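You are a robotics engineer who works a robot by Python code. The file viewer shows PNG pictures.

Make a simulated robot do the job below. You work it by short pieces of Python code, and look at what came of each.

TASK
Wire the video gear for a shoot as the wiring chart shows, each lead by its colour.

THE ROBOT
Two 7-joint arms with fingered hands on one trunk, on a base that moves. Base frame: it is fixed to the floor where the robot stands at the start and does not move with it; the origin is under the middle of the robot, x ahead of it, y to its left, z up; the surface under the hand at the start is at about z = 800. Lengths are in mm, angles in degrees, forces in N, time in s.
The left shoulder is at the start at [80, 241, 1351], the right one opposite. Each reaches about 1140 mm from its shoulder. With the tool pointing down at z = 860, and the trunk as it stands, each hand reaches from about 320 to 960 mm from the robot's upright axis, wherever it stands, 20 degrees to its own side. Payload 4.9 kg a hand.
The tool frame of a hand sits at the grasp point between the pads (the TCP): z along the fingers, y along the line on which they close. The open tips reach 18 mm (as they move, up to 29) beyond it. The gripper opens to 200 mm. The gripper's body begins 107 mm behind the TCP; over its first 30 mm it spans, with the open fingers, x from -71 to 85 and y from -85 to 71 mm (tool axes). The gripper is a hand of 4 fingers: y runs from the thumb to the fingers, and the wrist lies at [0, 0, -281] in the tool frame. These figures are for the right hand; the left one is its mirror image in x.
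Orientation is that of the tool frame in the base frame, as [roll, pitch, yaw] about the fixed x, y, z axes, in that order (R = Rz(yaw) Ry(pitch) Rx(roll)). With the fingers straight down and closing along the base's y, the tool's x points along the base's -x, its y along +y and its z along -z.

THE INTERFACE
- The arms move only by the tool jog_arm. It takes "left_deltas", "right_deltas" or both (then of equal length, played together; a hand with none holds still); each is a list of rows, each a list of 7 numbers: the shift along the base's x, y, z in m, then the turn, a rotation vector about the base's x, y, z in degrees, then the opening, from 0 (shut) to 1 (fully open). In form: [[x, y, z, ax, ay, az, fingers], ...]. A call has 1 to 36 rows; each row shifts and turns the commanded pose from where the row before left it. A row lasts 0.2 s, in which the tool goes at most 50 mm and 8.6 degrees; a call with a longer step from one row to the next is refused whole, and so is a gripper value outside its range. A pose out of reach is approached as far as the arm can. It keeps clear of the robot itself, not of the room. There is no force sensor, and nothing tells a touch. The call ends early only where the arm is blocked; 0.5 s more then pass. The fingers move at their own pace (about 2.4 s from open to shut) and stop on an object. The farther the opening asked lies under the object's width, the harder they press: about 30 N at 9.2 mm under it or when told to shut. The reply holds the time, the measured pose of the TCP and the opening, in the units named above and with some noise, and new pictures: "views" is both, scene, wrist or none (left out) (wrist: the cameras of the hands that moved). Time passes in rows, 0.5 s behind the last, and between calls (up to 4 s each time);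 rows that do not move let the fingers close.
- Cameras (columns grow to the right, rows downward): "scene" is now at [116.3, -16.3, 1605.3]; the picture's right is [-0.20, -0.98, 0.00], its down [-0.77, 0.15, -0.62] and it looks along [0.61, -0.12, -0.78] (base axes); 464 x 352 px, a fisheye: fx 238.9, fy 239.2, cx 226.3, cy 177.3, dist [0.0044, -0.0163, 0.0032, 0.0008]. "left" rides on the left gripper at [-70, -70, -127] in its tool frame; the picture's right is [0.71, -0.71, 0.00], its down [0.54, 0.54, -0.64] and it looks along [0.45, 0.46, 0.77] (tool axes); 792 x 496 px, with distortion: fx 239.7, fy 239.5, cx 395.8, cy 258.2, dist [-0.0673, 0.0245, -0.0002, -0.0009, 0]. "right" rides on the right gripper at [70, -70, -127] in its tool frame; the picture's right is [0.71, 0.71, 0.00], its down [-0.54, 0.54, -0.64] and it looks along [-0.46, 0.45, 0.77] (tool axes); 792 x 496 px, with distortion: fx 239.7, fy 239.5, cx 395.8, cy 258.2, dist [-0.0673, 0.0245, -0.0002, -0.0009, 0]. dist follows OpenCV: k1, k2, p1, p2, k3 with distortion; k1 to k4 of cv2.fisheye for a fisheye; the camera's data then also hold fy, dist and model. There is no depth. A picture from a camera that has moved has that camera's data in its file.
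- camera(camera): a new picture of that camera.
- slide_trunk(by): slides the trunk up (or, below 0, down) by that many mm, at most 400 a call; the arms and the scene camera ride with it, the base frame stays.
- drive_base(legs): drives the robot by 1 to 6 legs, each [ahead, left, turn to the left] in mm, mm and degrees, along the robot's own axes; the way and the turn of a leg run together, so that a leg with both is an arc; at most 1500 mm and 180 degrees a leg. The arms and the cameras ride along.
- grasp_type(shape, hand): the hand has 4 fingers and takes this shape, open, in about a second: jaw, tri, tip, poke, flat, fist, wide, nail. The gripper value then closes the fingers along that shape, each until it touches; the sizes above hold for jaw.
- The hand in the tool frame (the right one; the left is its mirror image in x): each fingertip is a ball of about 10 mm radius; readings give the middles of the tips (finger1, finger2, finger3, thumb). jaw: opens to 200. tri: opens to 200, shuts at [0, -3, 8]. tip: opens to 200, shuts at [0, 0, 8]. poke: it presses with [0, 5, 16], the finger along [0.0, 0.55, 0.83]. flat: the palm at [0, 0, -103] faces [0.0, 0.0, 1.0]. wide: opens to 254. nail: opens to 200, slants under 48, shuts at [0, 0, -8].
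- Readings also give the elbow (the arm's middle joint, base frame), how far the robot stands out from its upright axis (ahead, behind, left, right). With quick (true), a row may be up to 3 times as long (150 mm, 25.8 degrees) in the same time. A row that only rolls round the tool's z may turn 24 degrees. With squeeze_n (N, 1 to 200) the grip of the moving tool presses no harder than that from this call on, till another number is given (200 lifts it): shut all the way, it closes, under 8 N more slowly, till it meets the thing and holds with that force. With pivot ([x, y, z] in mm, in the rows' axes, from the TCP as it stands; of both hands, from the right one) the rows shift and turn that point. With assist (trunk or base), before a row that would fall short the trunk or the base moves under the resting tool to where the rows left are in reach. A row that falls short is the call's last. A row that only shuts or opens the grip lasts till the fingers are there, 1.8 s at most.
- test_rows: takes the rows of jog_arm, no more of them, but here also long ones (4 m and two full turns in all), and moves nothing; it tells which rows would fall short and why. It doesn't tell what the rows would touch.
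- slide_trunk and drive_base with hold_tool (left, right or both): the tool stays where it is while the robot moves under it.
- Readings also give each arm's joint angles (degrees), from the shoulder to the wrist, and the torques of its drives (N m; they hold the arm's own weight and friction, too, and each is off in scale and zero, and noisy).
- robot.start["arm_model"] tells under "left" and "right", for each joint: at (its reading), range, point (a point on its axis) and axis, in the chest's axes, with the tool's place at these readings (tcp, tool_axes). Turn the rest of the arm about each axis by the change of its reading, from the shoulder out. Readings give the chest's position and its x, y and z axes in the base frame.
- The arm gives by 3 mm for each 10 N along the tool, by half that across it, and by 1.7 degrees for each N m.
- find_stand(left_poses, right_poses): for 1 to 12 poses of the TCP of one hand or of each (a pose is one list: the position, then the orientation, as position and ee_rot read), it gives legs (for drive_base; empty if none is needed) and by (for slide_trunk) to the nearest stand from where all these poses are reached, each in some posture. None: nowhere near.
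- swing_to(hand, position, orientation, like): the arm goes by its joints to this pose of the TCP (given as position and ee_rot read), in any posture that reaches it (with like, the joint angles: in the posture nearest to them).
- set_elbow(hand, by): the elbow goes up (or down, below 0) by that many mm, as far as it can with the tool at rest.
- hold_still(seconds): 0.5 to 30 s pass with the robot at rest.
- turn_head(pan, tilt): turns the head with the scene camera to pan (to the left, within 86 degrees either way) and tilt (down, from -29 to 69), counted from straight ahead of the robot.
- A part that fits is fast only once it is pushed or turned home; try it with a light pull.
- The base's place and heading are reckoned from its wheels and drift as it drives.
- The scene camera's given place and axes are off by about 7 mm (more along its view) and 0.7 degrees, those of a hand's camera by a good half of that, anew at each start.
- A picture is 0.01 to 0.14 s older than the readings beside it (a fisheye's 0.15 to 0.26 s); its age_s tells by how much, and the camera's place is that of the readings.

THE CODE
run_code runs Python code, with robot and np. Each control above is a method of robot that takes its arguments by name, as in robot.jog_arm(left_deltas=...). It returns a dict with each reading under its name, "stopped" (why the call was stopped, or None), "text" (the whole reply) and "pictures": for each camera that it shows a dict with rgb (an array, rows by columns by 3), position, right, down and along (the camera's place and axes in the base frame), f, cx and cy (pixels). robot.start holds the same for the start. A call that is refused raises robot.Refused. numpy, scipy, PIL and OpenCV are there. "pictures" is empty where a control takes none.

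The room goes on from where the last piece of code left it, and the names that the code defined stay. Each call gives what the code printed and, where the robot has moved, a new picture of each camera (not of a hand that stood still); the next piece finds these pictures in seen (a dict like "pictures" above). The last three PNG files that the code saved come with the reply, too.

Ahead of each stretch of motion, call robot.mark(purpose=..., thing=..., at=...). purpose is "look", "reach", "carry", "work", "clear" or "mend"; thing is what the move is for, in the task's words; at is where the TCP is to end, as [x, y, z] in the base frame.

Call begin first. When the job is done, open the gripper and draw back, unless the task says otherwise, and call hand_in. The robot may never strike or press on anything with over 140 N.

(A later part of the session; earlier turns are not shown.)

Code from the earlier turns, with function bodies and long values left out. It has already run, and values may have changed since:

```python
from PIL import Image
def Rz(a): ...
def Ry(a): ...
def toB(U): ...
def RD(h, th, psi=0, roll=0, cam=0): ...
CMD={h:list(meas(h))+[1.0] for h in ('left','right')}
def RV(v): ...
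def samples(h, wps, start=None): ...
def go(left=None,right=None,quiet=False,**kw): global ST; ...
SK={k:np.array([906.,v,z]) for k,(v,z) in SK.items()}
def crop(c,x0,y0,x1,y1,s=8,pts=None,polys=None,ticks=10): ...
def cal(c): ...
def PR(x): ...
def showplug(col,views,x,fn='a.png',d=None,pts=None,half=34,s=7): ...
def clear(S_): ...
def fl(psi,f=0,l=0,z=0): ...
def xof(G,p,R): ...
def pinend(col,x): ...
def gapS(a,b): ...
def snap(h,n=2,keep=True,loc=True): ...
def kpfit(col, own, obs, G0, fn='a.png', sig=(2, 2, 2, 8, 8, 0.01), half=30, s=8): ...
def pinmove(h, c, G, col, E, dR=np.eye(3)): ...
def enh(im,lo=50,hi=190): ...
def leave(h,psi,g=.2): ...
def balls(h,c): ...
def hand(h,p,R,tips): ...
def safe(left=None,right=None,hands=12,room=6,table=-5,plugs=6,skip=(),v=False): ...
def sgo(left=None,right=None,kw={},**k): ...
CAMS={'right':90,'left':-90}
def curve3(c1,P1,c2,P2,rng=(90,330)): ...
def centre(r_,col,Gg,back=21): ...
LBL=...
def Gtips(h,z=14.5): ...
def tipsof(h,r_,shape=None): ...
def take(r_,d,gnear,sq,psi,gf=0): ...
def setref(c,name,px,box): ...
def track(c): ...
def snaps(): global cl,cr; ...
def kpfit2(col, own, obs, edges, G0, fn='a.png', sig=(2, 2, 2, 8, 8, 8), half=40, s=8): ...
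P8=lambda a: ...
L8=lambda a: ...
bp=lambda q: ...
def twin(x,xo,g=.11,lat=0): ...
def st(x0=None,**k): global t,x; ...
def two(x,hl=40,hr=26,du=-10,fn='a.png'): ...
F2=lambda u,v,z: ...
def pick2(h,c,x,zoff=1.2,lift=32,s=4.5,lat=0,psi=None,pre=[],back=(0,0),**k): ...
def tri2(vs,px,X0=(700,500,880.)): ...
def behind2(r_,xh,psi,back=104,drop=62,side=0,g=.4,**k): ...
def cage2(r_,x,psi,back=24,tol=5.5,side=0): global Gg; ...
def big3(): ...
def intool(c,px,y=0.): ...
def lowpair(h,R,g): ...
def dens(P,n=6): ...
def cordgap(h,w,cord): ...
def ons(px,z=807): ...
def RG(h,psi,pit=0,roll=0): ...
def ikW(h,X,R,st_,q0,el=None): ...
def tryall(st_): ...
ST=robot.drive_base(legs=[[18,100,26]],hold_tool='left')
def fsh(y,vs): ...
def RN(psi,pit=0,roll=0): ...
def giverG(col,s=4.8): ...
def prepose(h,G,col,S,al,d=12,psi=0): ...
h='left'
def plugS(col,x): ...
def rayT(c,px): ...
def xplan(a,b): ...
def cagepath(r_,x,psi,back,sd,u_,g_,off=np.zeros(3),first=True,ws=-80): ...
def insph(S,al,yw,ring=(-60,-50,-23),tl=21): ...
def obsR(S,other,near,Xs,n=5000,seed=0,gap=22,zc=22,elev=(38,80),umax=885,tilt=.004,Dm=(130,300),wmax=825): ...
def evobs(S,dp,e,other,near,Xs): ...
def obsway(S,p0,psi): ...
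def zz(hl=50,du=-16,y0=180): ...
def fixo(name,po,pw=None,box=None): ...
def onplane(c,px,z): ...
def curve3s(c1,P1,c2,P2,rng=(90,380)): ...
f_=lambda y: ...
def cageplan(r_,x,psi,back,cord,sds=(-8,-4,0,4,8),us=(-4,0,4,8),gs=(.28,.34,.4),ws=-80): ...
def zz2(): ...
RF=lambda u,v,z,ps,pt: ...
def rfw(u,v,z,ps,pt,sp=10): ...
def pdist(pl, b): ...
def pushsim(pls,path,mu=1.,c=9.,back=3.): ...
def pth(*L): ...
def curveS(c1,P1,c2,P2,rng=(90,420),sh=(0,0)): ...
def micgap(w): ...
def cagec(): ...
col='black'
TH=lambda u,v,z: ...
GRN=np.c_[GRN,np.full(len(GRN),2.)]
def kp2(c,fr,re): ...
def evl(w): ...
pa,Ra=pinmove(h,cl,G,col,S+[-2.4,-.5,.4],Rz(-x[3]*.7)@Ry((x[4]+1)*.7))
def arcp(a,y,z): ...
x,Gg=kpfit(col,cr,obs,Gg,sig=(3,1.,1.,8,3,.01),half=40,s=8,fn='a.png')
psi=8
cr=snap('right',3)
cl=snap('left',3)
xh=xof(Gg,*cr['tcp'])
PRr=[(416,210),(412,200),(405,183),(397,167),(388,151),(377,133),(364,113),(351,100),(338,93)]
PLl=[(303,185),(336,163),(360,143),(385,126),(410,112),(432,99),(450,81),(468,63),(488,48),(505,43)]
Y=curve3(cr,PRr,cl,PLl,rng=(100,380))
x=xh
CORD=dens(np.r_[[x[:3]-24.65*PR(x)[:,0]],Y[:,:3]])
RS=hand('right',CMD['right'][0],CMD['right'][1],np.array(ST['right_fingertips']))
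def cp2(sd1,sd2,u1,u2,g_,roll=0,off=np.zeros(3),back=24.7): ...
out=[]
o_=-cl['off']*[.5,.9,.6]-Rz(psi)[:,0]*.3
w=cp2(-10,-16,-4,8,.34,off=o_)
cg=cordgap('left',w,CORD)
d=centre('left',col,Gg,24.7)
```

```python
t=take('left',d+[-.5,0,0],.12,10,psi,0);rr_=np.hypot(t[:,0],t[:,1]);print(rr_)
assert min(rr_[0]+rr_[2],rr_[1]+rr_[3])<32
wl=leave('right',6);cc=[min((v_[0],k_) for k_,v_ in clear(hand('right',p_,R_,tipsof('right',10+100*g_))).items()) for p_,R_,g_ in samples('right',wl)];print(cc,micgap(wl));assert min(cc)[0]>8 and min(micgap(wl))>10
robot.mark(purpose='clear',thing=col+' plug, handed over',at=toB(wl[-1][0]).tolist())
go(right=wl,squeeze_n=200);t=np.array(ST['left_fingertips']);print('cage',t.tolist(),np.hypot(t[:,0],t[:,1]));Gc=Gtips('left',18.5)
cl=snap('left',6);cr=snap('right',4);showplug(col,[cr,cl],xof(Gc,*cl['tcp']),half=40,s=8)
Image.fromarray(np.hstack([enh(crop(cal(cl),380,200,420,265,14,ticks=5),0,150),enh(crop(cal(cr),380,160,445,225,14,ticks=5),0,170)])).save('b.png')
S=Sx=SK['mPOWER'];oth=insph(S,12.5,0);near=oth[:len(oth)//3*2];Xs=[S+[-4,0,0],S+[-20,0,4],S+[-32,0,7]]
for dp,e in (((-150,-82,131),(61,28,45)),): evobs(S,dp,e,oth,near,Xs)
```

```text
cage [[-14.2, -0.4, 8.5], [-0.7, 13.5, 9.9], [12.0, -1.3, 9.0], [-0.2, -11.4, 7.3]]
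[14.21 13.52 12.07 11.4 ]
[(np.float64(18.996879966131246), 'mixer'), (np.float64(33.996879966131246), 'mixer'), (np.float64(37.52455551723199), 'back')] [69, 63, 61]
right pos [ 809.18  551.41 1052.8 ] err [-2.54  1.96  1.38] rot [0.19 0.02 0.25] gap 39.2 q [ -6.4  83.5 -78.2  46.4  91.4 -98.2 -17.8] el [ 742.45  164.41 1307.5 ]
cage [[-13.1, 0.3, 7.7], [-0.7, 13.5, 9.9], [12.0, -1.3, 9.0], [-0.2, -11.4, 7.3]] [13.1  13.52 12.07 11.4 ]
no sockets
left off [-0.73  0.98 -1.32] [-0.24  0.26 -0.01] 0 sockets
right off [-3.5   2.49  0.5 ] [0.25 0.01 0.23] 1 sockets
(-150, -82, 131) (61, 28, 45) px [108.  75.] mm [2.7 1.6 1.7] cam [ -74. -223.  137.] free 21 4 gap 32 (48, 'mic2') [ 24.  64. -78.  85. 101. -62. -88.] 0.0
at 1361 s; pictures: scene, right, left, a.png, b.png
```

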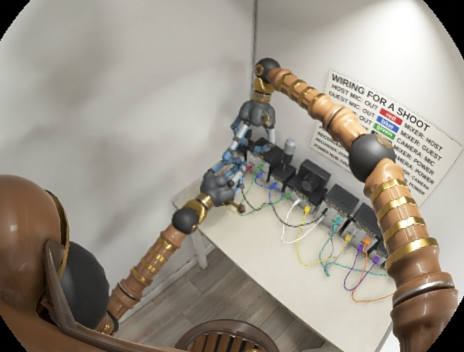

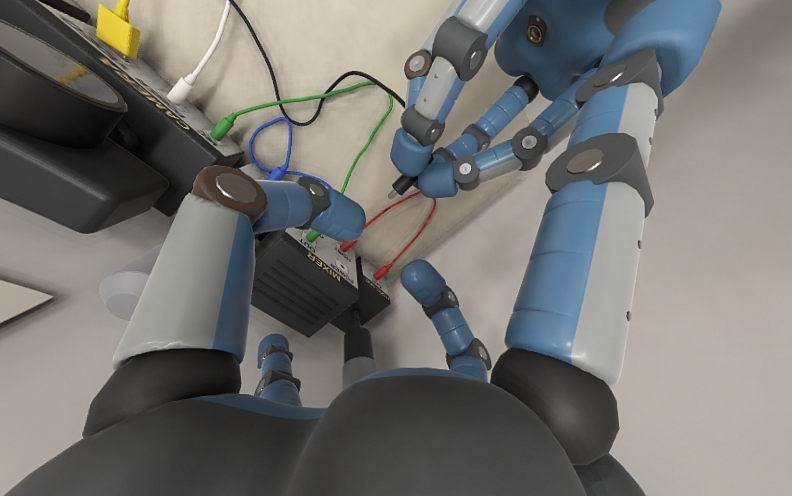

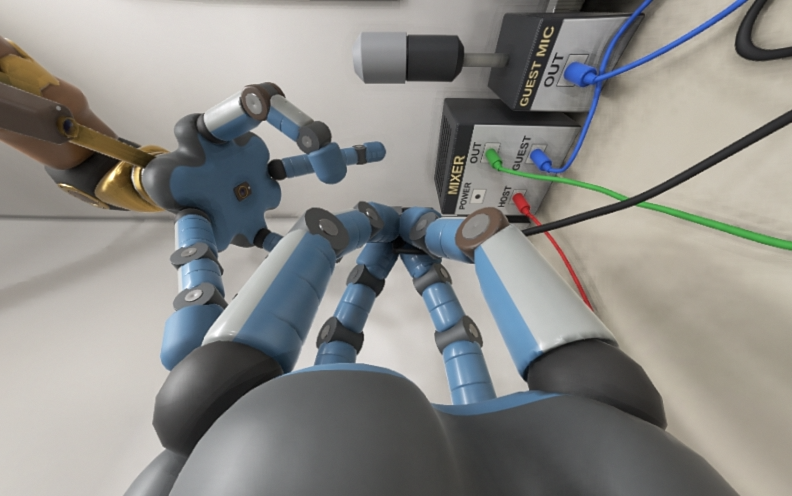

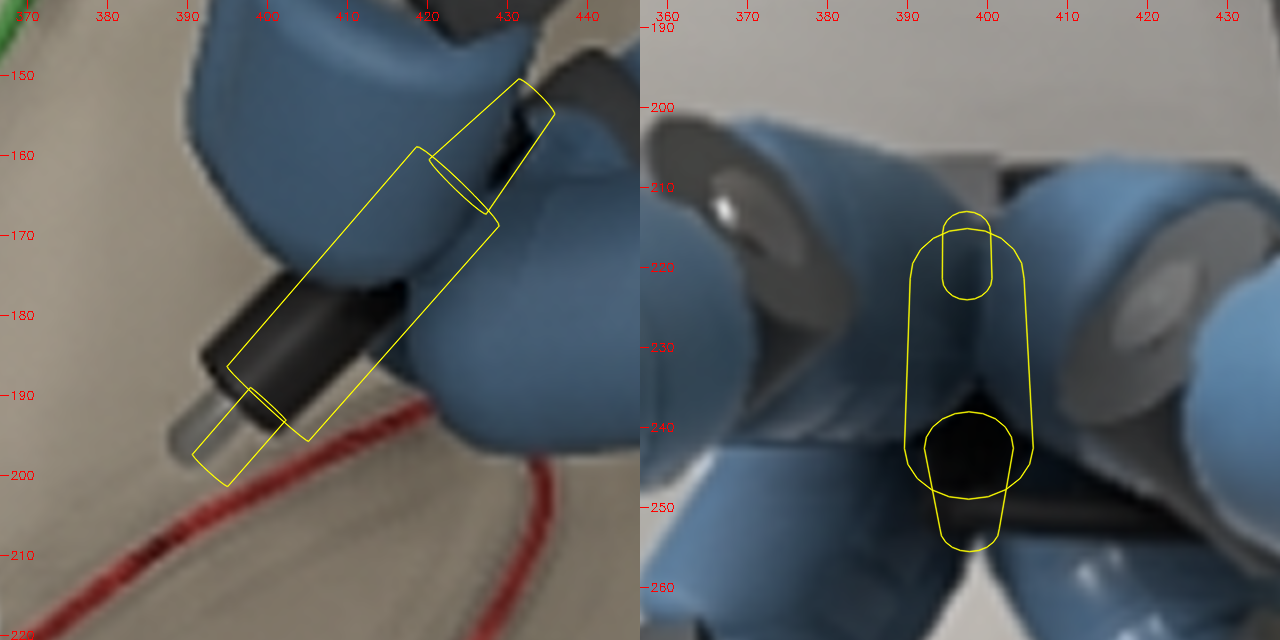

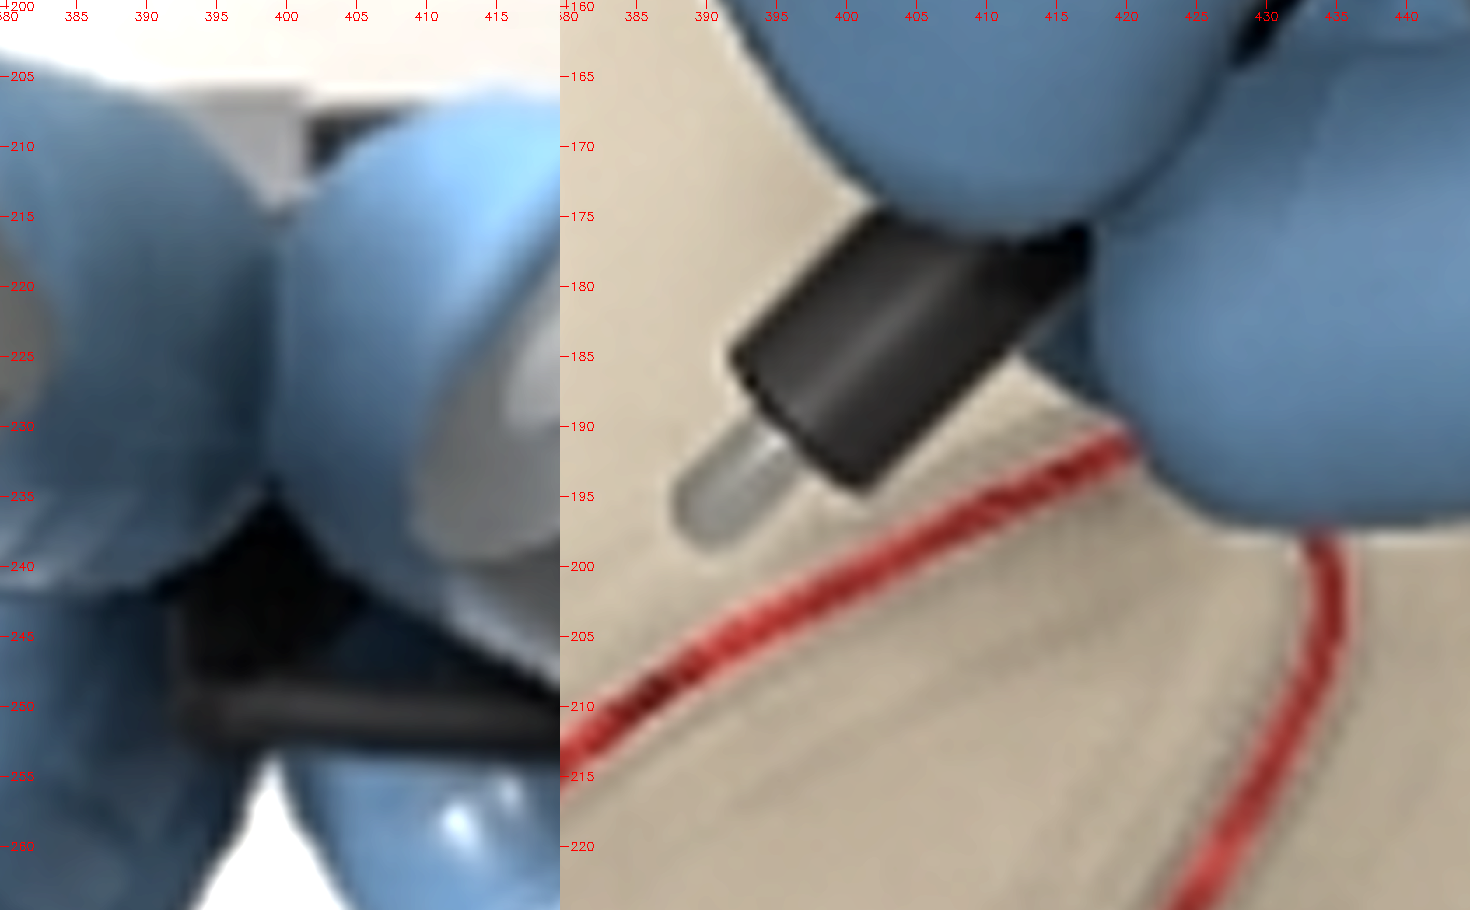

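```python
obs=[(cr,(0,0,0),(396.5,189.8),.7),(cr,(8.8,0,0),(389.7,197),1.),(cl,(-38.5,0,0),(396,250),1.),(cl,(-30,0,0),(398,243),1.5)]
x,G=kpfit(col,cl,obs,Gc,sig=(3,1.5,1.5,8,8,.01),half=40,s=8,fn='a.png');print((balls('left',cl)-x[:3])@PR(x))
EXCL={'mPOWER'};p0,R0,_=CMD['right'];gw,ob_=obsway(S,p0,psi);print([np.round(w_[0]).tolist() for w_ in gw],micgap(gw))
gw=[(p0+[-28,0,24],RN(psi+2,-13),None,17),(p0+[-50,-22,48],RG('right',psi+8,-7),None,26),((755,490,1122),RG('right',26,2,12),None,26)]+gw[2:];print([np.round(w_[0]).tolist() for w_ in gw],micgap(gw))
pe,Re_=pinmove('left',cl,G,col,S+[-10,0,0],Ry(x[4]+1.5)@Rz(-x[3]));print(pe,xof(G,pe+cl['off'],Re_),clear(hand('left',pe,Re_,t))['table'])
wr=[((768,580,975),RD('left',90,6,0,90),None,14,4),((808,604,924),Ry(2)@Rz(1.5)@Re_,None,20,5),(pe+[-14,0,4],Re_,None,18,5),(pe,Re_,None,10,2)]
print('green',min(gapS(hand('left',p_,R_,t),GRN)[0] for p_,R_,g_ in samples('left',wr)))
for k in range(5):
    try: safe(left=wr,right=[(None,None,None)]*(2*k)+gw,room=3,v=True);break
    except RuntimeError as e:
        print(e)
        if 'hands' not in str(e) or k==4: raise
assert min(micgap(gw))>20
robot.mark(purpose='carry',thing='black lead to '+LBL['mPOWER'],at=toB(pe).tolist())
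go(left=wr,right=[(None,None,None)]*(2*k)+gw);T0=np.array(ST['left_joint torques']);Gc=G
cr=snap('right',10);cl=snap('left',8);zz2();Image.fromarray(np.vstack([cr['rgb'],cl['rgb']])).resize((1188,1488),Image.BICUBIC).save('a.png')
```

```text
res [ 0.17 -0.04 -0.14  0.18  0.08  0.14 -0.2  -0.16] plug [ 765.12  543.12 1003.33    6.     -4.68   -0.2 ] 
 in hand: centre [-1.01 -0.73 19.58] axis [ 3.   -7.85 99.65] pin end [-0.33 -2.51 42.14] | pin at [ 787.57  545.47 1001.48]
[[-12.28  -8.22   8.36]
 [-10.75   9.94   9.04]
 [-10.1    8.43 -10.41]
 [-11.37  -7.39  -9.02]]
[[790.0, 539.0, 1075.0], [775.0, 513.0, 1131.0], [755.0, 466.0, 1116.0], [757.0, 484.0, 1066.0], [757.0, 526.0, 1026.0]] [66, 73, 78, 89, 106, 111, 117, 124, 128, 125, 106, 90, 80, 77, 72, 62, 54]
[[784.0, 549.0, 1075.0], [762.0, 527.0, 1099.0], [755, 490, 1122], [755.0, 466.0, 1116.0], [757.0, 484.0, 1066.0], [757.0, 526.0, 1026.0]] [65, 70, 76, 77, 83, 88, 94, 103, 111, 120, 129, 125, 106, 90, 80, 77, 72, 62, 54]
[855.67 607.68 895.41] [874.51 608.12 895.38   0.03  -1.22   0.01] (np.float64(27.33731526596887), 76)
green 20.5
{} 19 rows
left [-100.  -24.   51.   89.   18.  -15.  -67.    0.] [-61. -20.  87. 121. 132.  -9.  46.   0.]
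right [  -7.   83. -104.   46.   84. -103. -102.    0.] [ 30.  86. -74. 101. 134. -41. -13.   0.]
left pos [855.43 609.86 894.8 ] err [-0.24  2.18 -0.61] rot [-0.07  0.36  0.32] gap 4.4 q [-101.   -30.7   77.6   90.8   24.     8.7   51.1] el [167.26 551.23 959.2 ]
right pos [ 753.16  527.21 1026.6 ] err [-4.    1.1   0.91] rot [0.35 0.21 0.29] gap 39.2 q [ 22.5  59.  -71.9  86.2  94.5 -67.2 -86.5] el [ 771.11  -49.77 1130.2 ]
no sockets
right off [-4.06  1.24  0.36] [0.28 0.15 0.18] 0 sockets
no sockets
left off [-0.44  2.15 -0.65] [-0.09  0.37  0.25] 0 sockets
socket px [81.36 64.41] [401.82 204.74]
at 1366 s; pictures: scene, right, left, b.png, c.png, a.png
```

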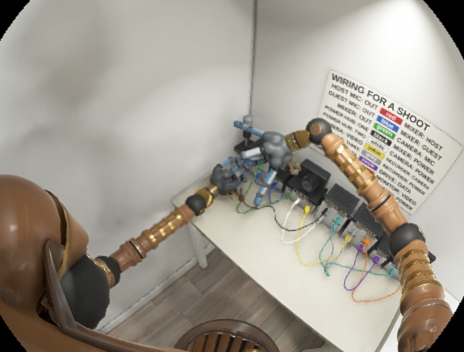

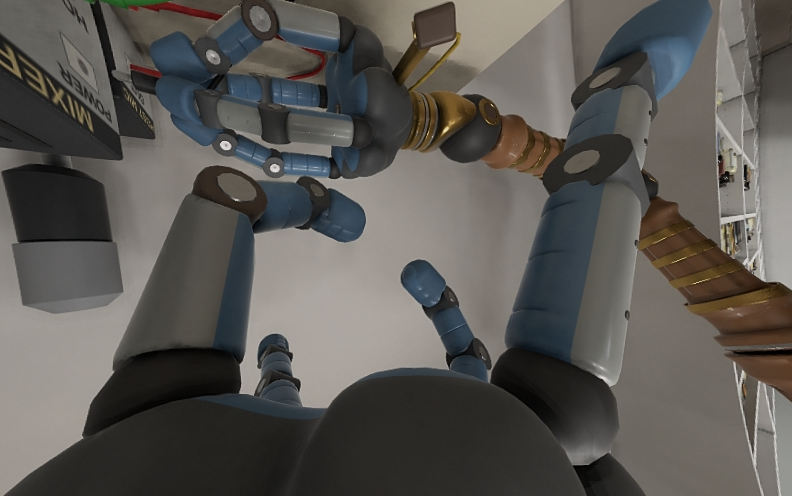

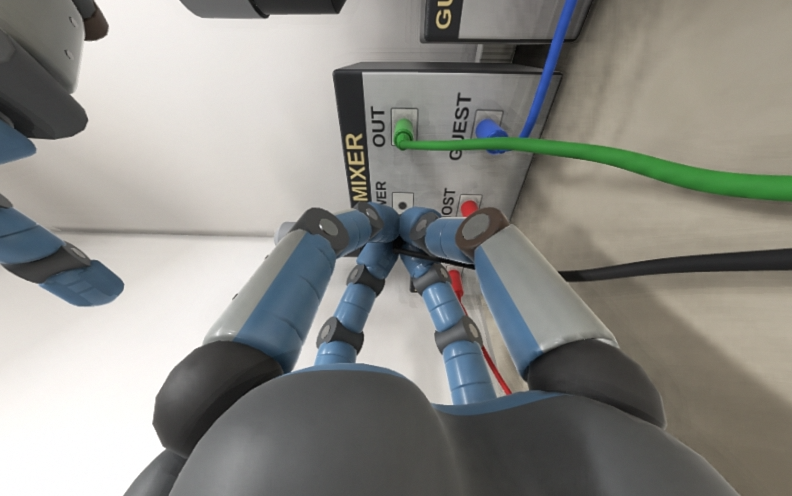

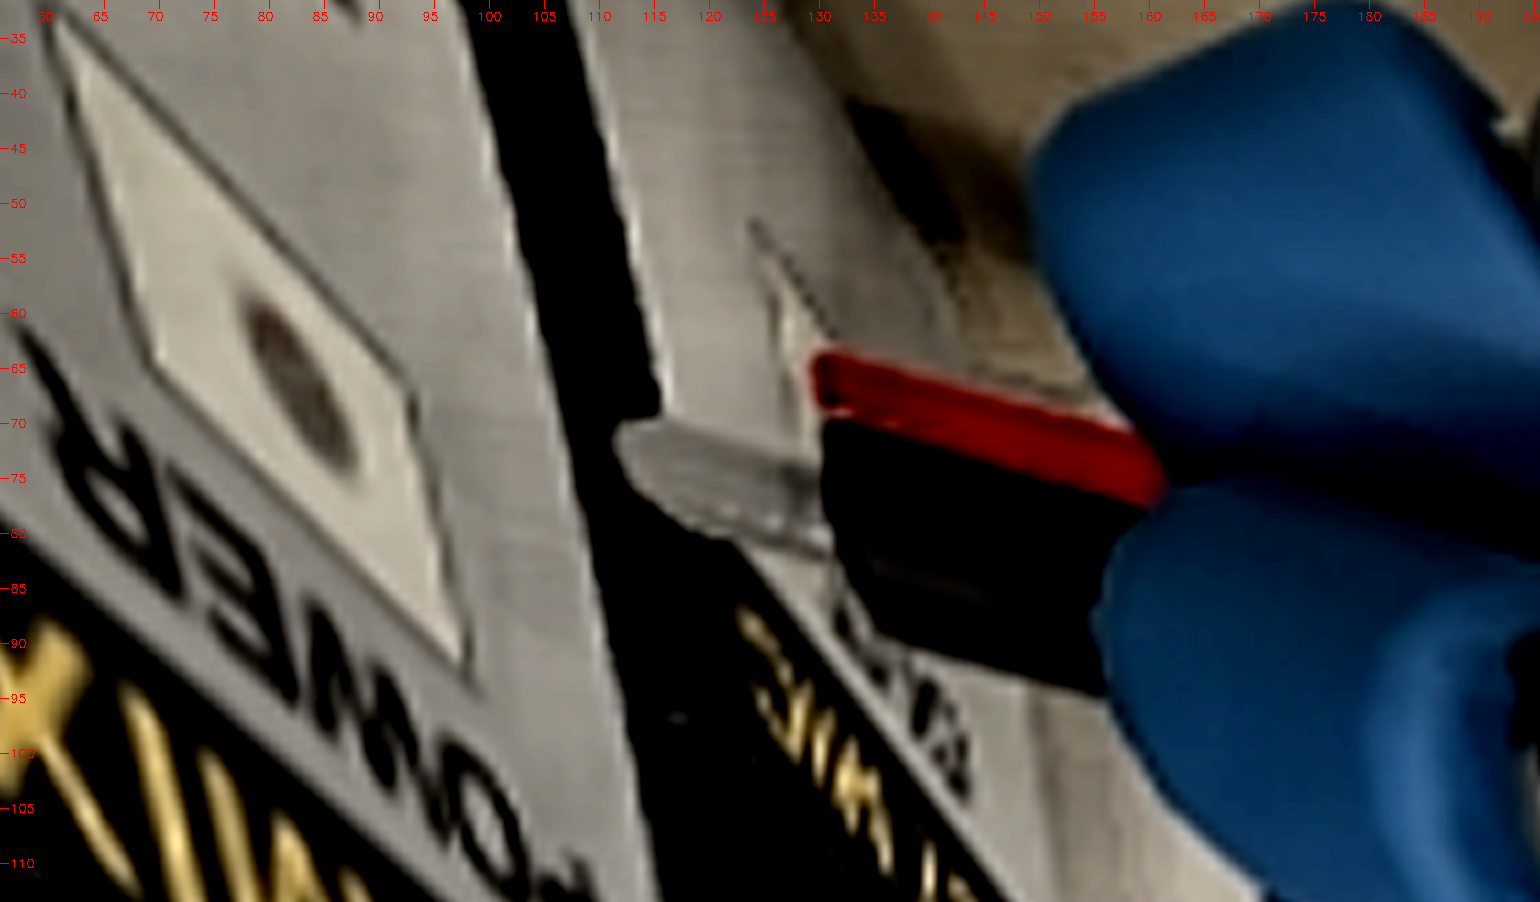

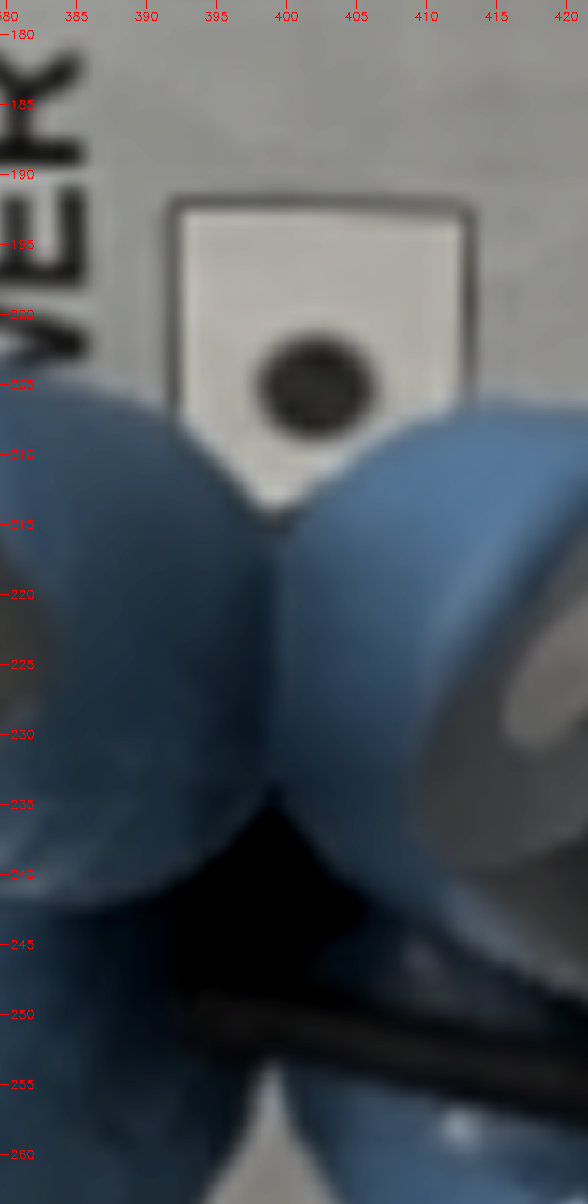

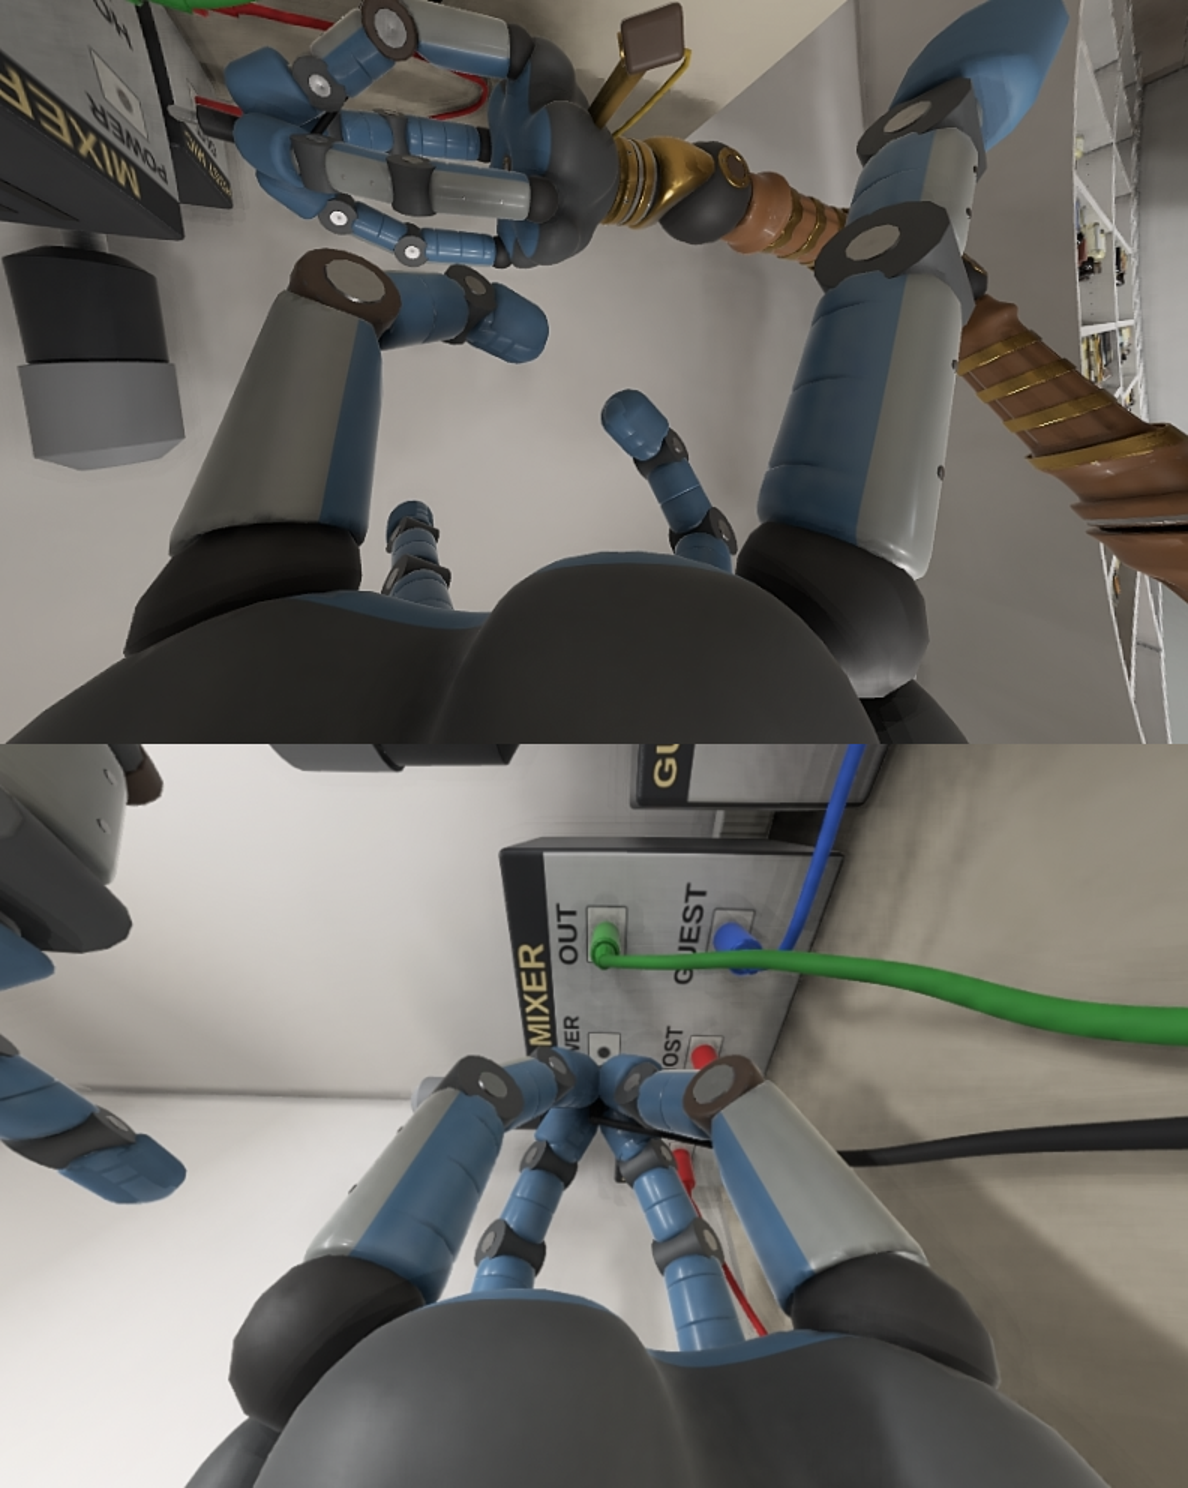

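```python
fixo('mPOWER',(82.9,66.7),(402.1,205.2),box=(66,74,102,116))
obs=[(cr,0,(135.,79.9),np.array([1.2,.6])),(cr,8.8,(115.3,74.6),np.array([1.2,.7])),(cl,0,(400.5,220.),np.array([3.,1.2])),(cl,-38.5,(396,250),np.array([.8,1.2])),(cl,-30,(398,243),np.array([1.,3]))]
x,G=kpfit2(col,cl,obs,[(cr,(0,0),(120,75.6),.4),(cr,(0,0),(128,77.6),.4),(cr,(0,0),(145,82.5),.4),(cr,(0,0),(155,85.4),.4)],Gc,sig=(3,2,2,6,8,.01),half=48,s=7,fn='b.png')
print(G[0],G[1][:,0],(balls('left',cl)-x[:3])@PR(x),cagec(),pinend(col,x)-S,x)
assert abs(x[3])<4 and abs(x[4])<5 and np.abs(pinend(col,x)-S-[-10,0,0]).max()<3.5
robot.mark(purpose='work',thing='black plug into '+LBL['mPOWER'],at=toB(CMD[h][0]+[20,0,0]).tolist())
pa,Ra=pinmove(h,cl,G,col,S+[-2.4,-.2,0],Rz(-x[3]*.7)@Ry((x[4]+1)*.7));sgo(left=[(pa,Ra,None,3.5,2.5)],room=2,table=5,kw=dict(quiet=True));st(hl=50,hr=26,du=-10);print(cagec())
```

```text
off [-3.9   0.76 -0.34]
off [-0.27  1.84 -0.41]
res [ 0.4  0.  -0.4 -0.8  0.8  0.2 -0.3  0.6 -0.5 -0.  -0.6 -0.9  0.3  0.9] 
plug [873.45 609.11 894.84   2.57  -5.24  -0.08] pin-socket [-11.18   2.01  -1.92] +- [0.45 1.21 0.77]
[-0.06 -1.53 17.99] [ 0.1  -0.09  0.99] [[-11.71  -7.85   8.98]
 [ -9.5   10.24   9.83]
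 [ -7.68   8.72  -9.55]
 [ -9.66  -7.04  -8.3 ]] [-43.4   2.1   1.8] [-11.18   2.01  -1.92] [873.45 609.11 894.84   2.57  -5.24  -0.08]
Traceback (most recent call last):
  File "code736", line 5, in <module>
    assert abs(x[3])<4 and abs(x[4])<5 and np.abs(pinend(col,x)-S-[-10,0,0]).max()<3.5
           ^^^^^^^^^^^^^^^^^^^^^^^^^^^^^^^^^^^^^^^^^^^^^^^^^^^^^^^^^^^^^^^^^^^^^^^^^^^
AssertionError
at 1366 s; pictures: b.png
```

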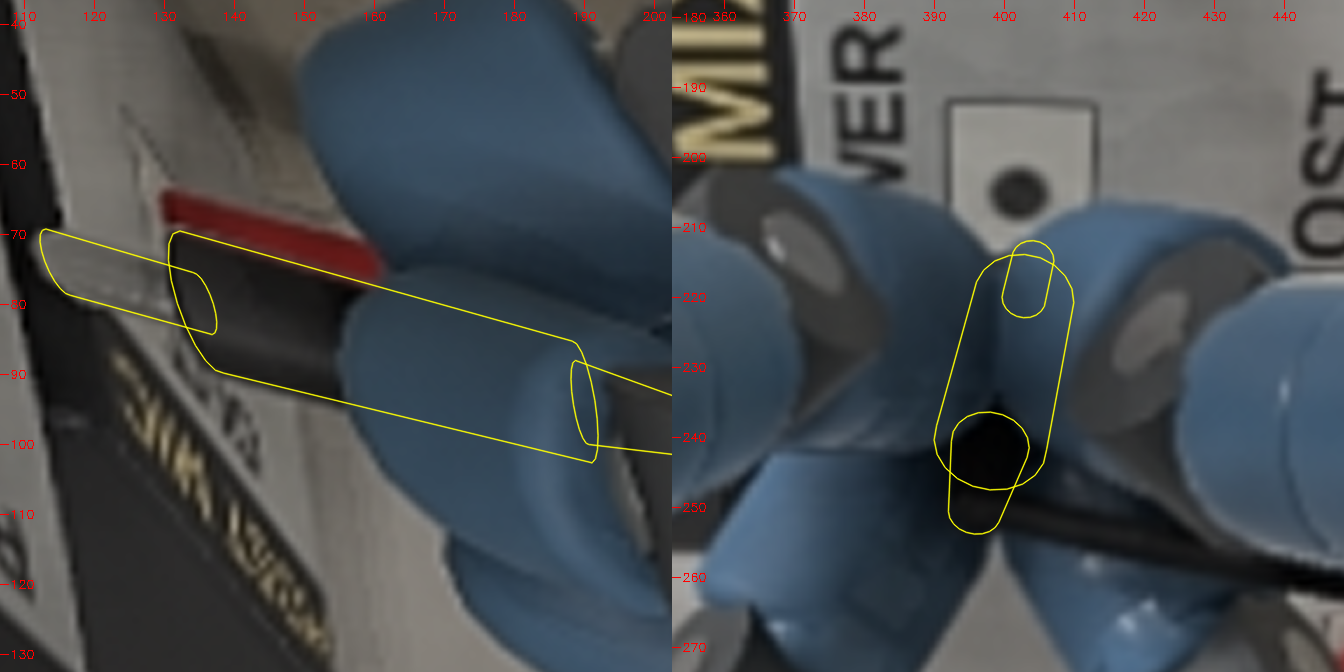

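```python
robot.mark(purpose='work',thing='black plug into '+LBL['mPOWER'],at=toB(CMD[h][0]+[20,0,0]).tolist())
pa,Ra=pinmove(h,cl,G,col,S+[-2.6,.1,-.4],Rz(-1.6)@Ry(-3.2));sgo(left=[(pa,Ra,None,3.5,2.)],room=2,table=5,kw=dict(quiet=True));st(hl=50,hr=26,du=-10);print(cagec(),x)
```

```text
{'l:table': (13.8, 2, 75), 'l:mixer': (21.0, 2, 36), 'l:plugs': (19.8, 2, 41)} 3 rows
no sockets
left off [-0.32  1.16 -0.9 ] [0.07 0.03 0.29] 0 sockets
no sockets
right off [-3.7   2.16 -0.12] [0.24 0.11 0.15] 0 sockets
shift [-0.05 -0.6 ] off [-3.67  1.83 -0.64]
pin [-2.6 -0.5 -0.6] ring [-34.9  -0.1   0.6] tilt -6.3 F [ 0.2 -0.4  0.2] r [13.1 13.5 12.1 11.4] table 13.1
[-35.    0.4   1.1] [881.87 607.17 894.72   1.02  -1.7   -0.06]
at 1367 s; pictures: scene, left, a.png
```

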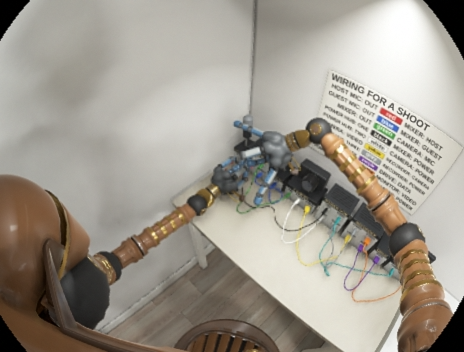

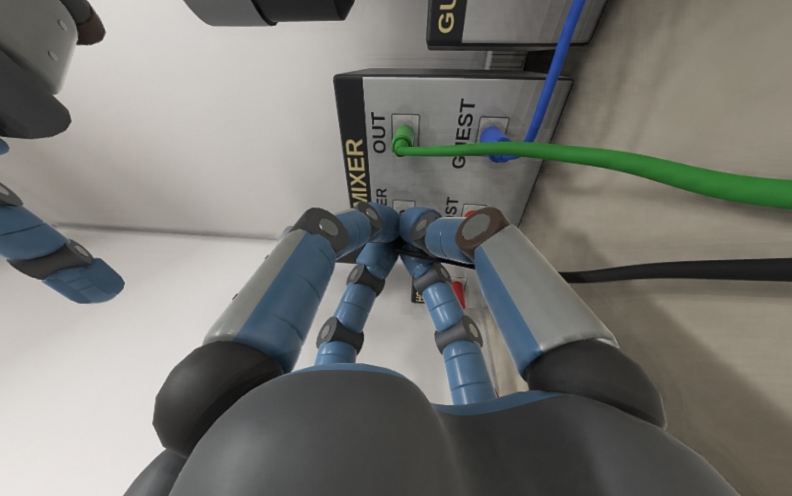

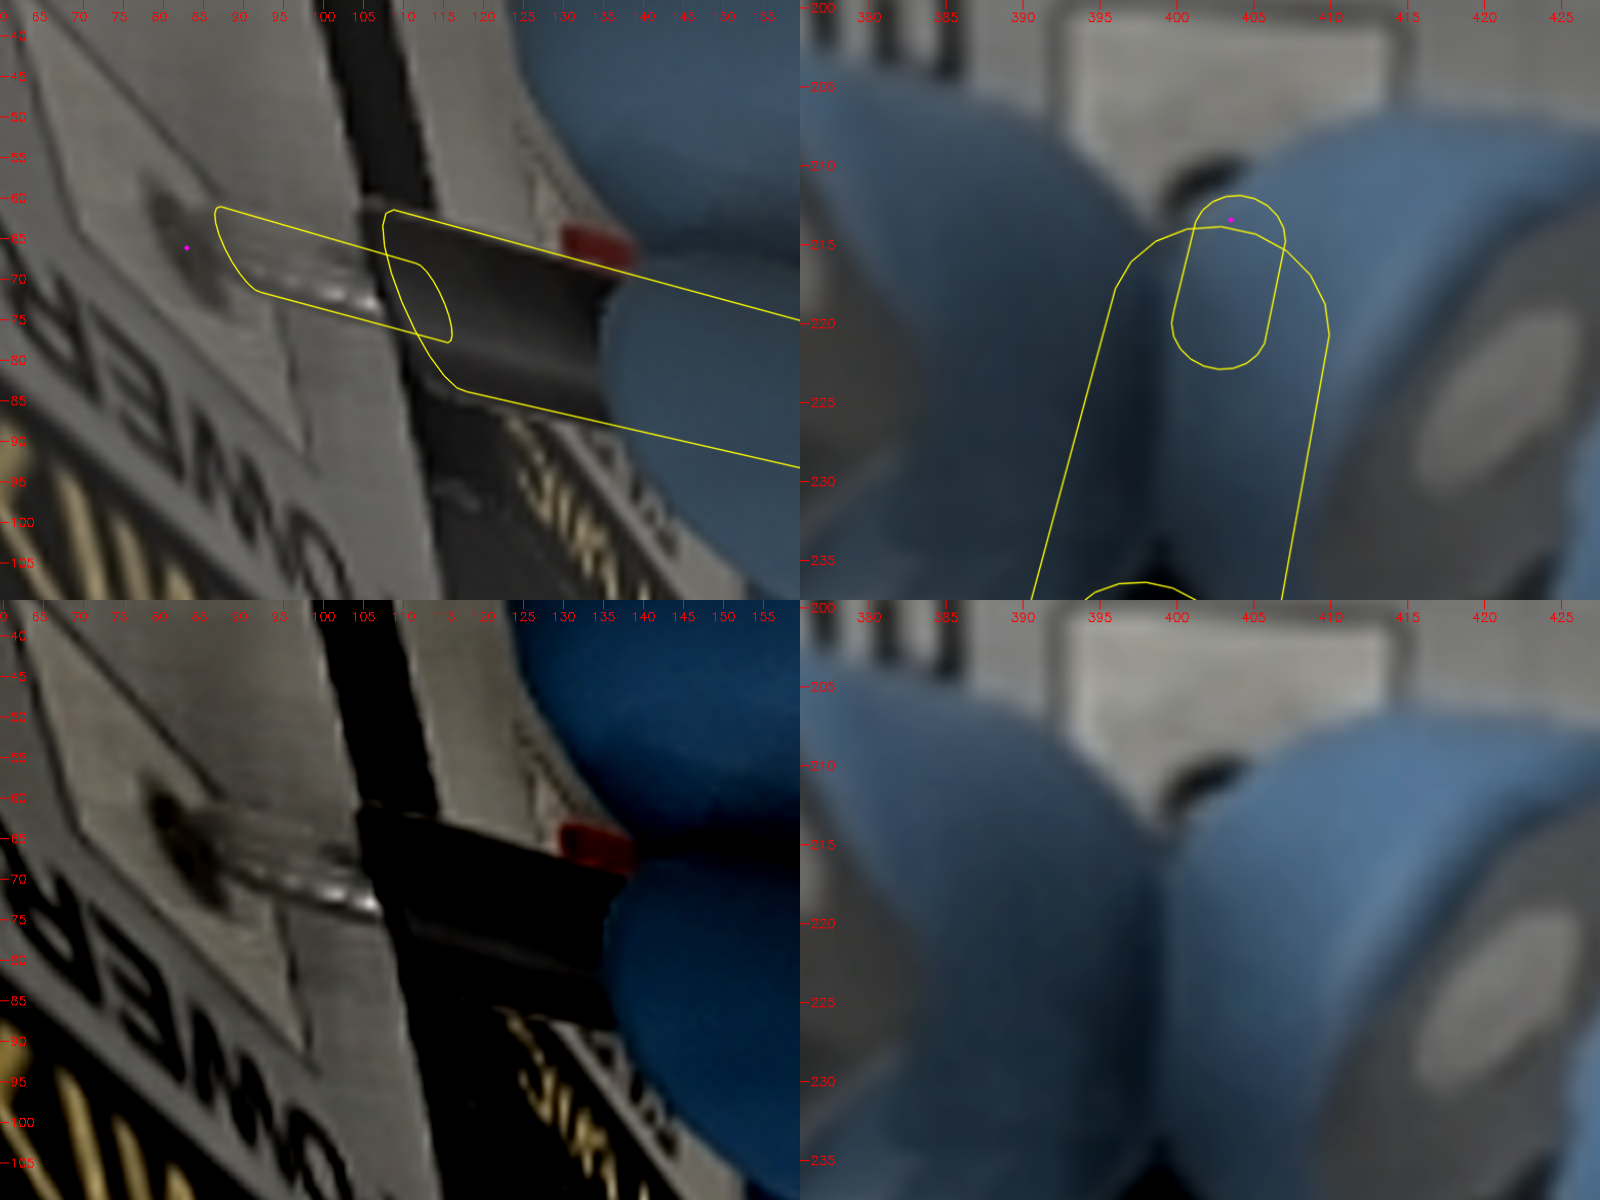

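```python
p,R,_=CMD[h];go(left=[(p+[1,.1,.4],R,None,1.5),(p+[6.5,0,.3],R,None,1.8)],quiet=True);st(hl=50,hr=26,du=-10);print(cagec())
```

```text
no sockets
left off [-1.16  3.55 -1.9 ] [0.2  0.15 0.32] 0 sockets
no sockets
right off [-4.23  2.25 -0.28] [0.22 0.15 0.17] 0 sockets
shift [-2.02 -1.41] off [-4.12  2.06 -0.52]
pin [ 3.   1.9 -1.4] ring [-29.4   2.3  -0.3] tilt -6.2 F [2.3 2.3 0.5] r [13.1 13.5 12.4 11.4] table 12.9
[-29.4   2.9   0.3]
at 1368 s; pictures: scene, left, a.png
```

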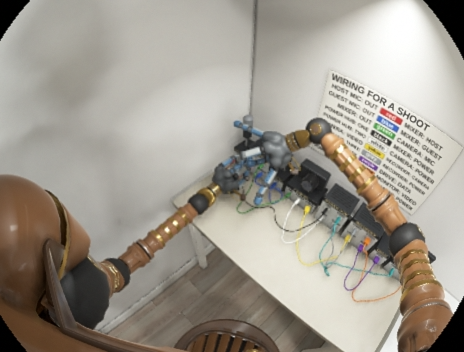

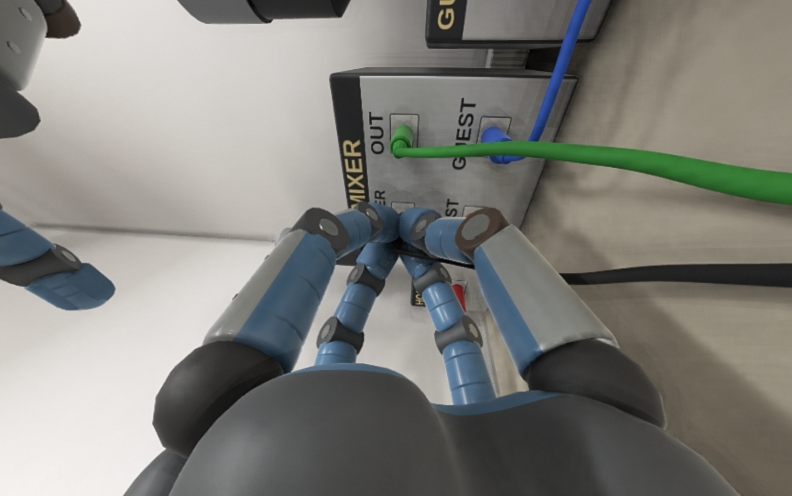

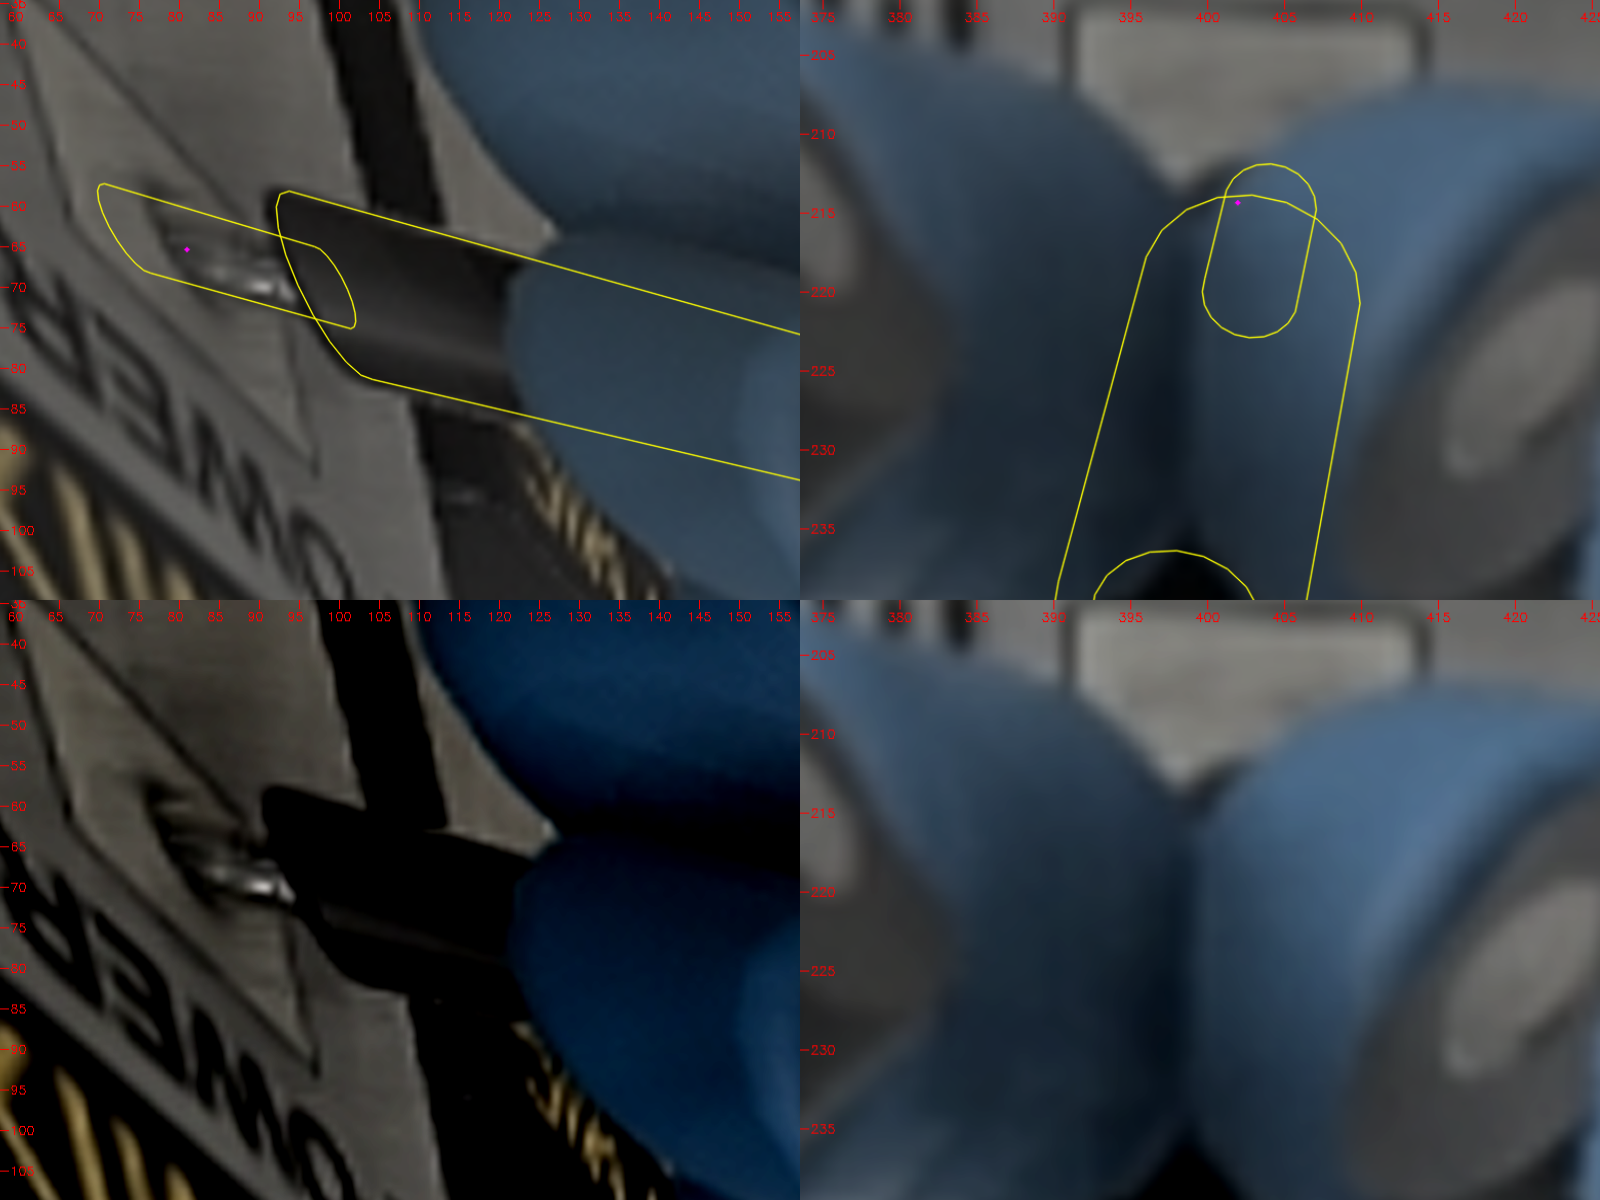

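```python
p,R,_=CMD[h];go(left=[(p+[1,-2.2,.1],R,None,1.5),(p+[10,-2.4,.3],R,None,2.5)],quiet=True);st(np.r_[S-[13.85,0,0],0,0,0],hl=44,hr=34,du=-8);print(cagec())
```

```text
no sockets
left off [-11.04   3.36  -2.76] [0.2  0.15 0.4 ] 0 sockets
no sockets
right off [-4.11  2.08 -0.28] [0.21 0.15 0.17] 0 sockets
shift [-1.46 -0.93] off [-4.03  1.87 -0.58]
pin [ 3.1 -0.7 -2. ] ring [-29.4  -0.4  -0.9] tilt -6.2 F [1.2 4.2 1.2] r [13.1 13.  12.4 11.4] table 12.4
[-29.4   0.2  -0.4]
at 1369 s; pictures: scene, a.png
```

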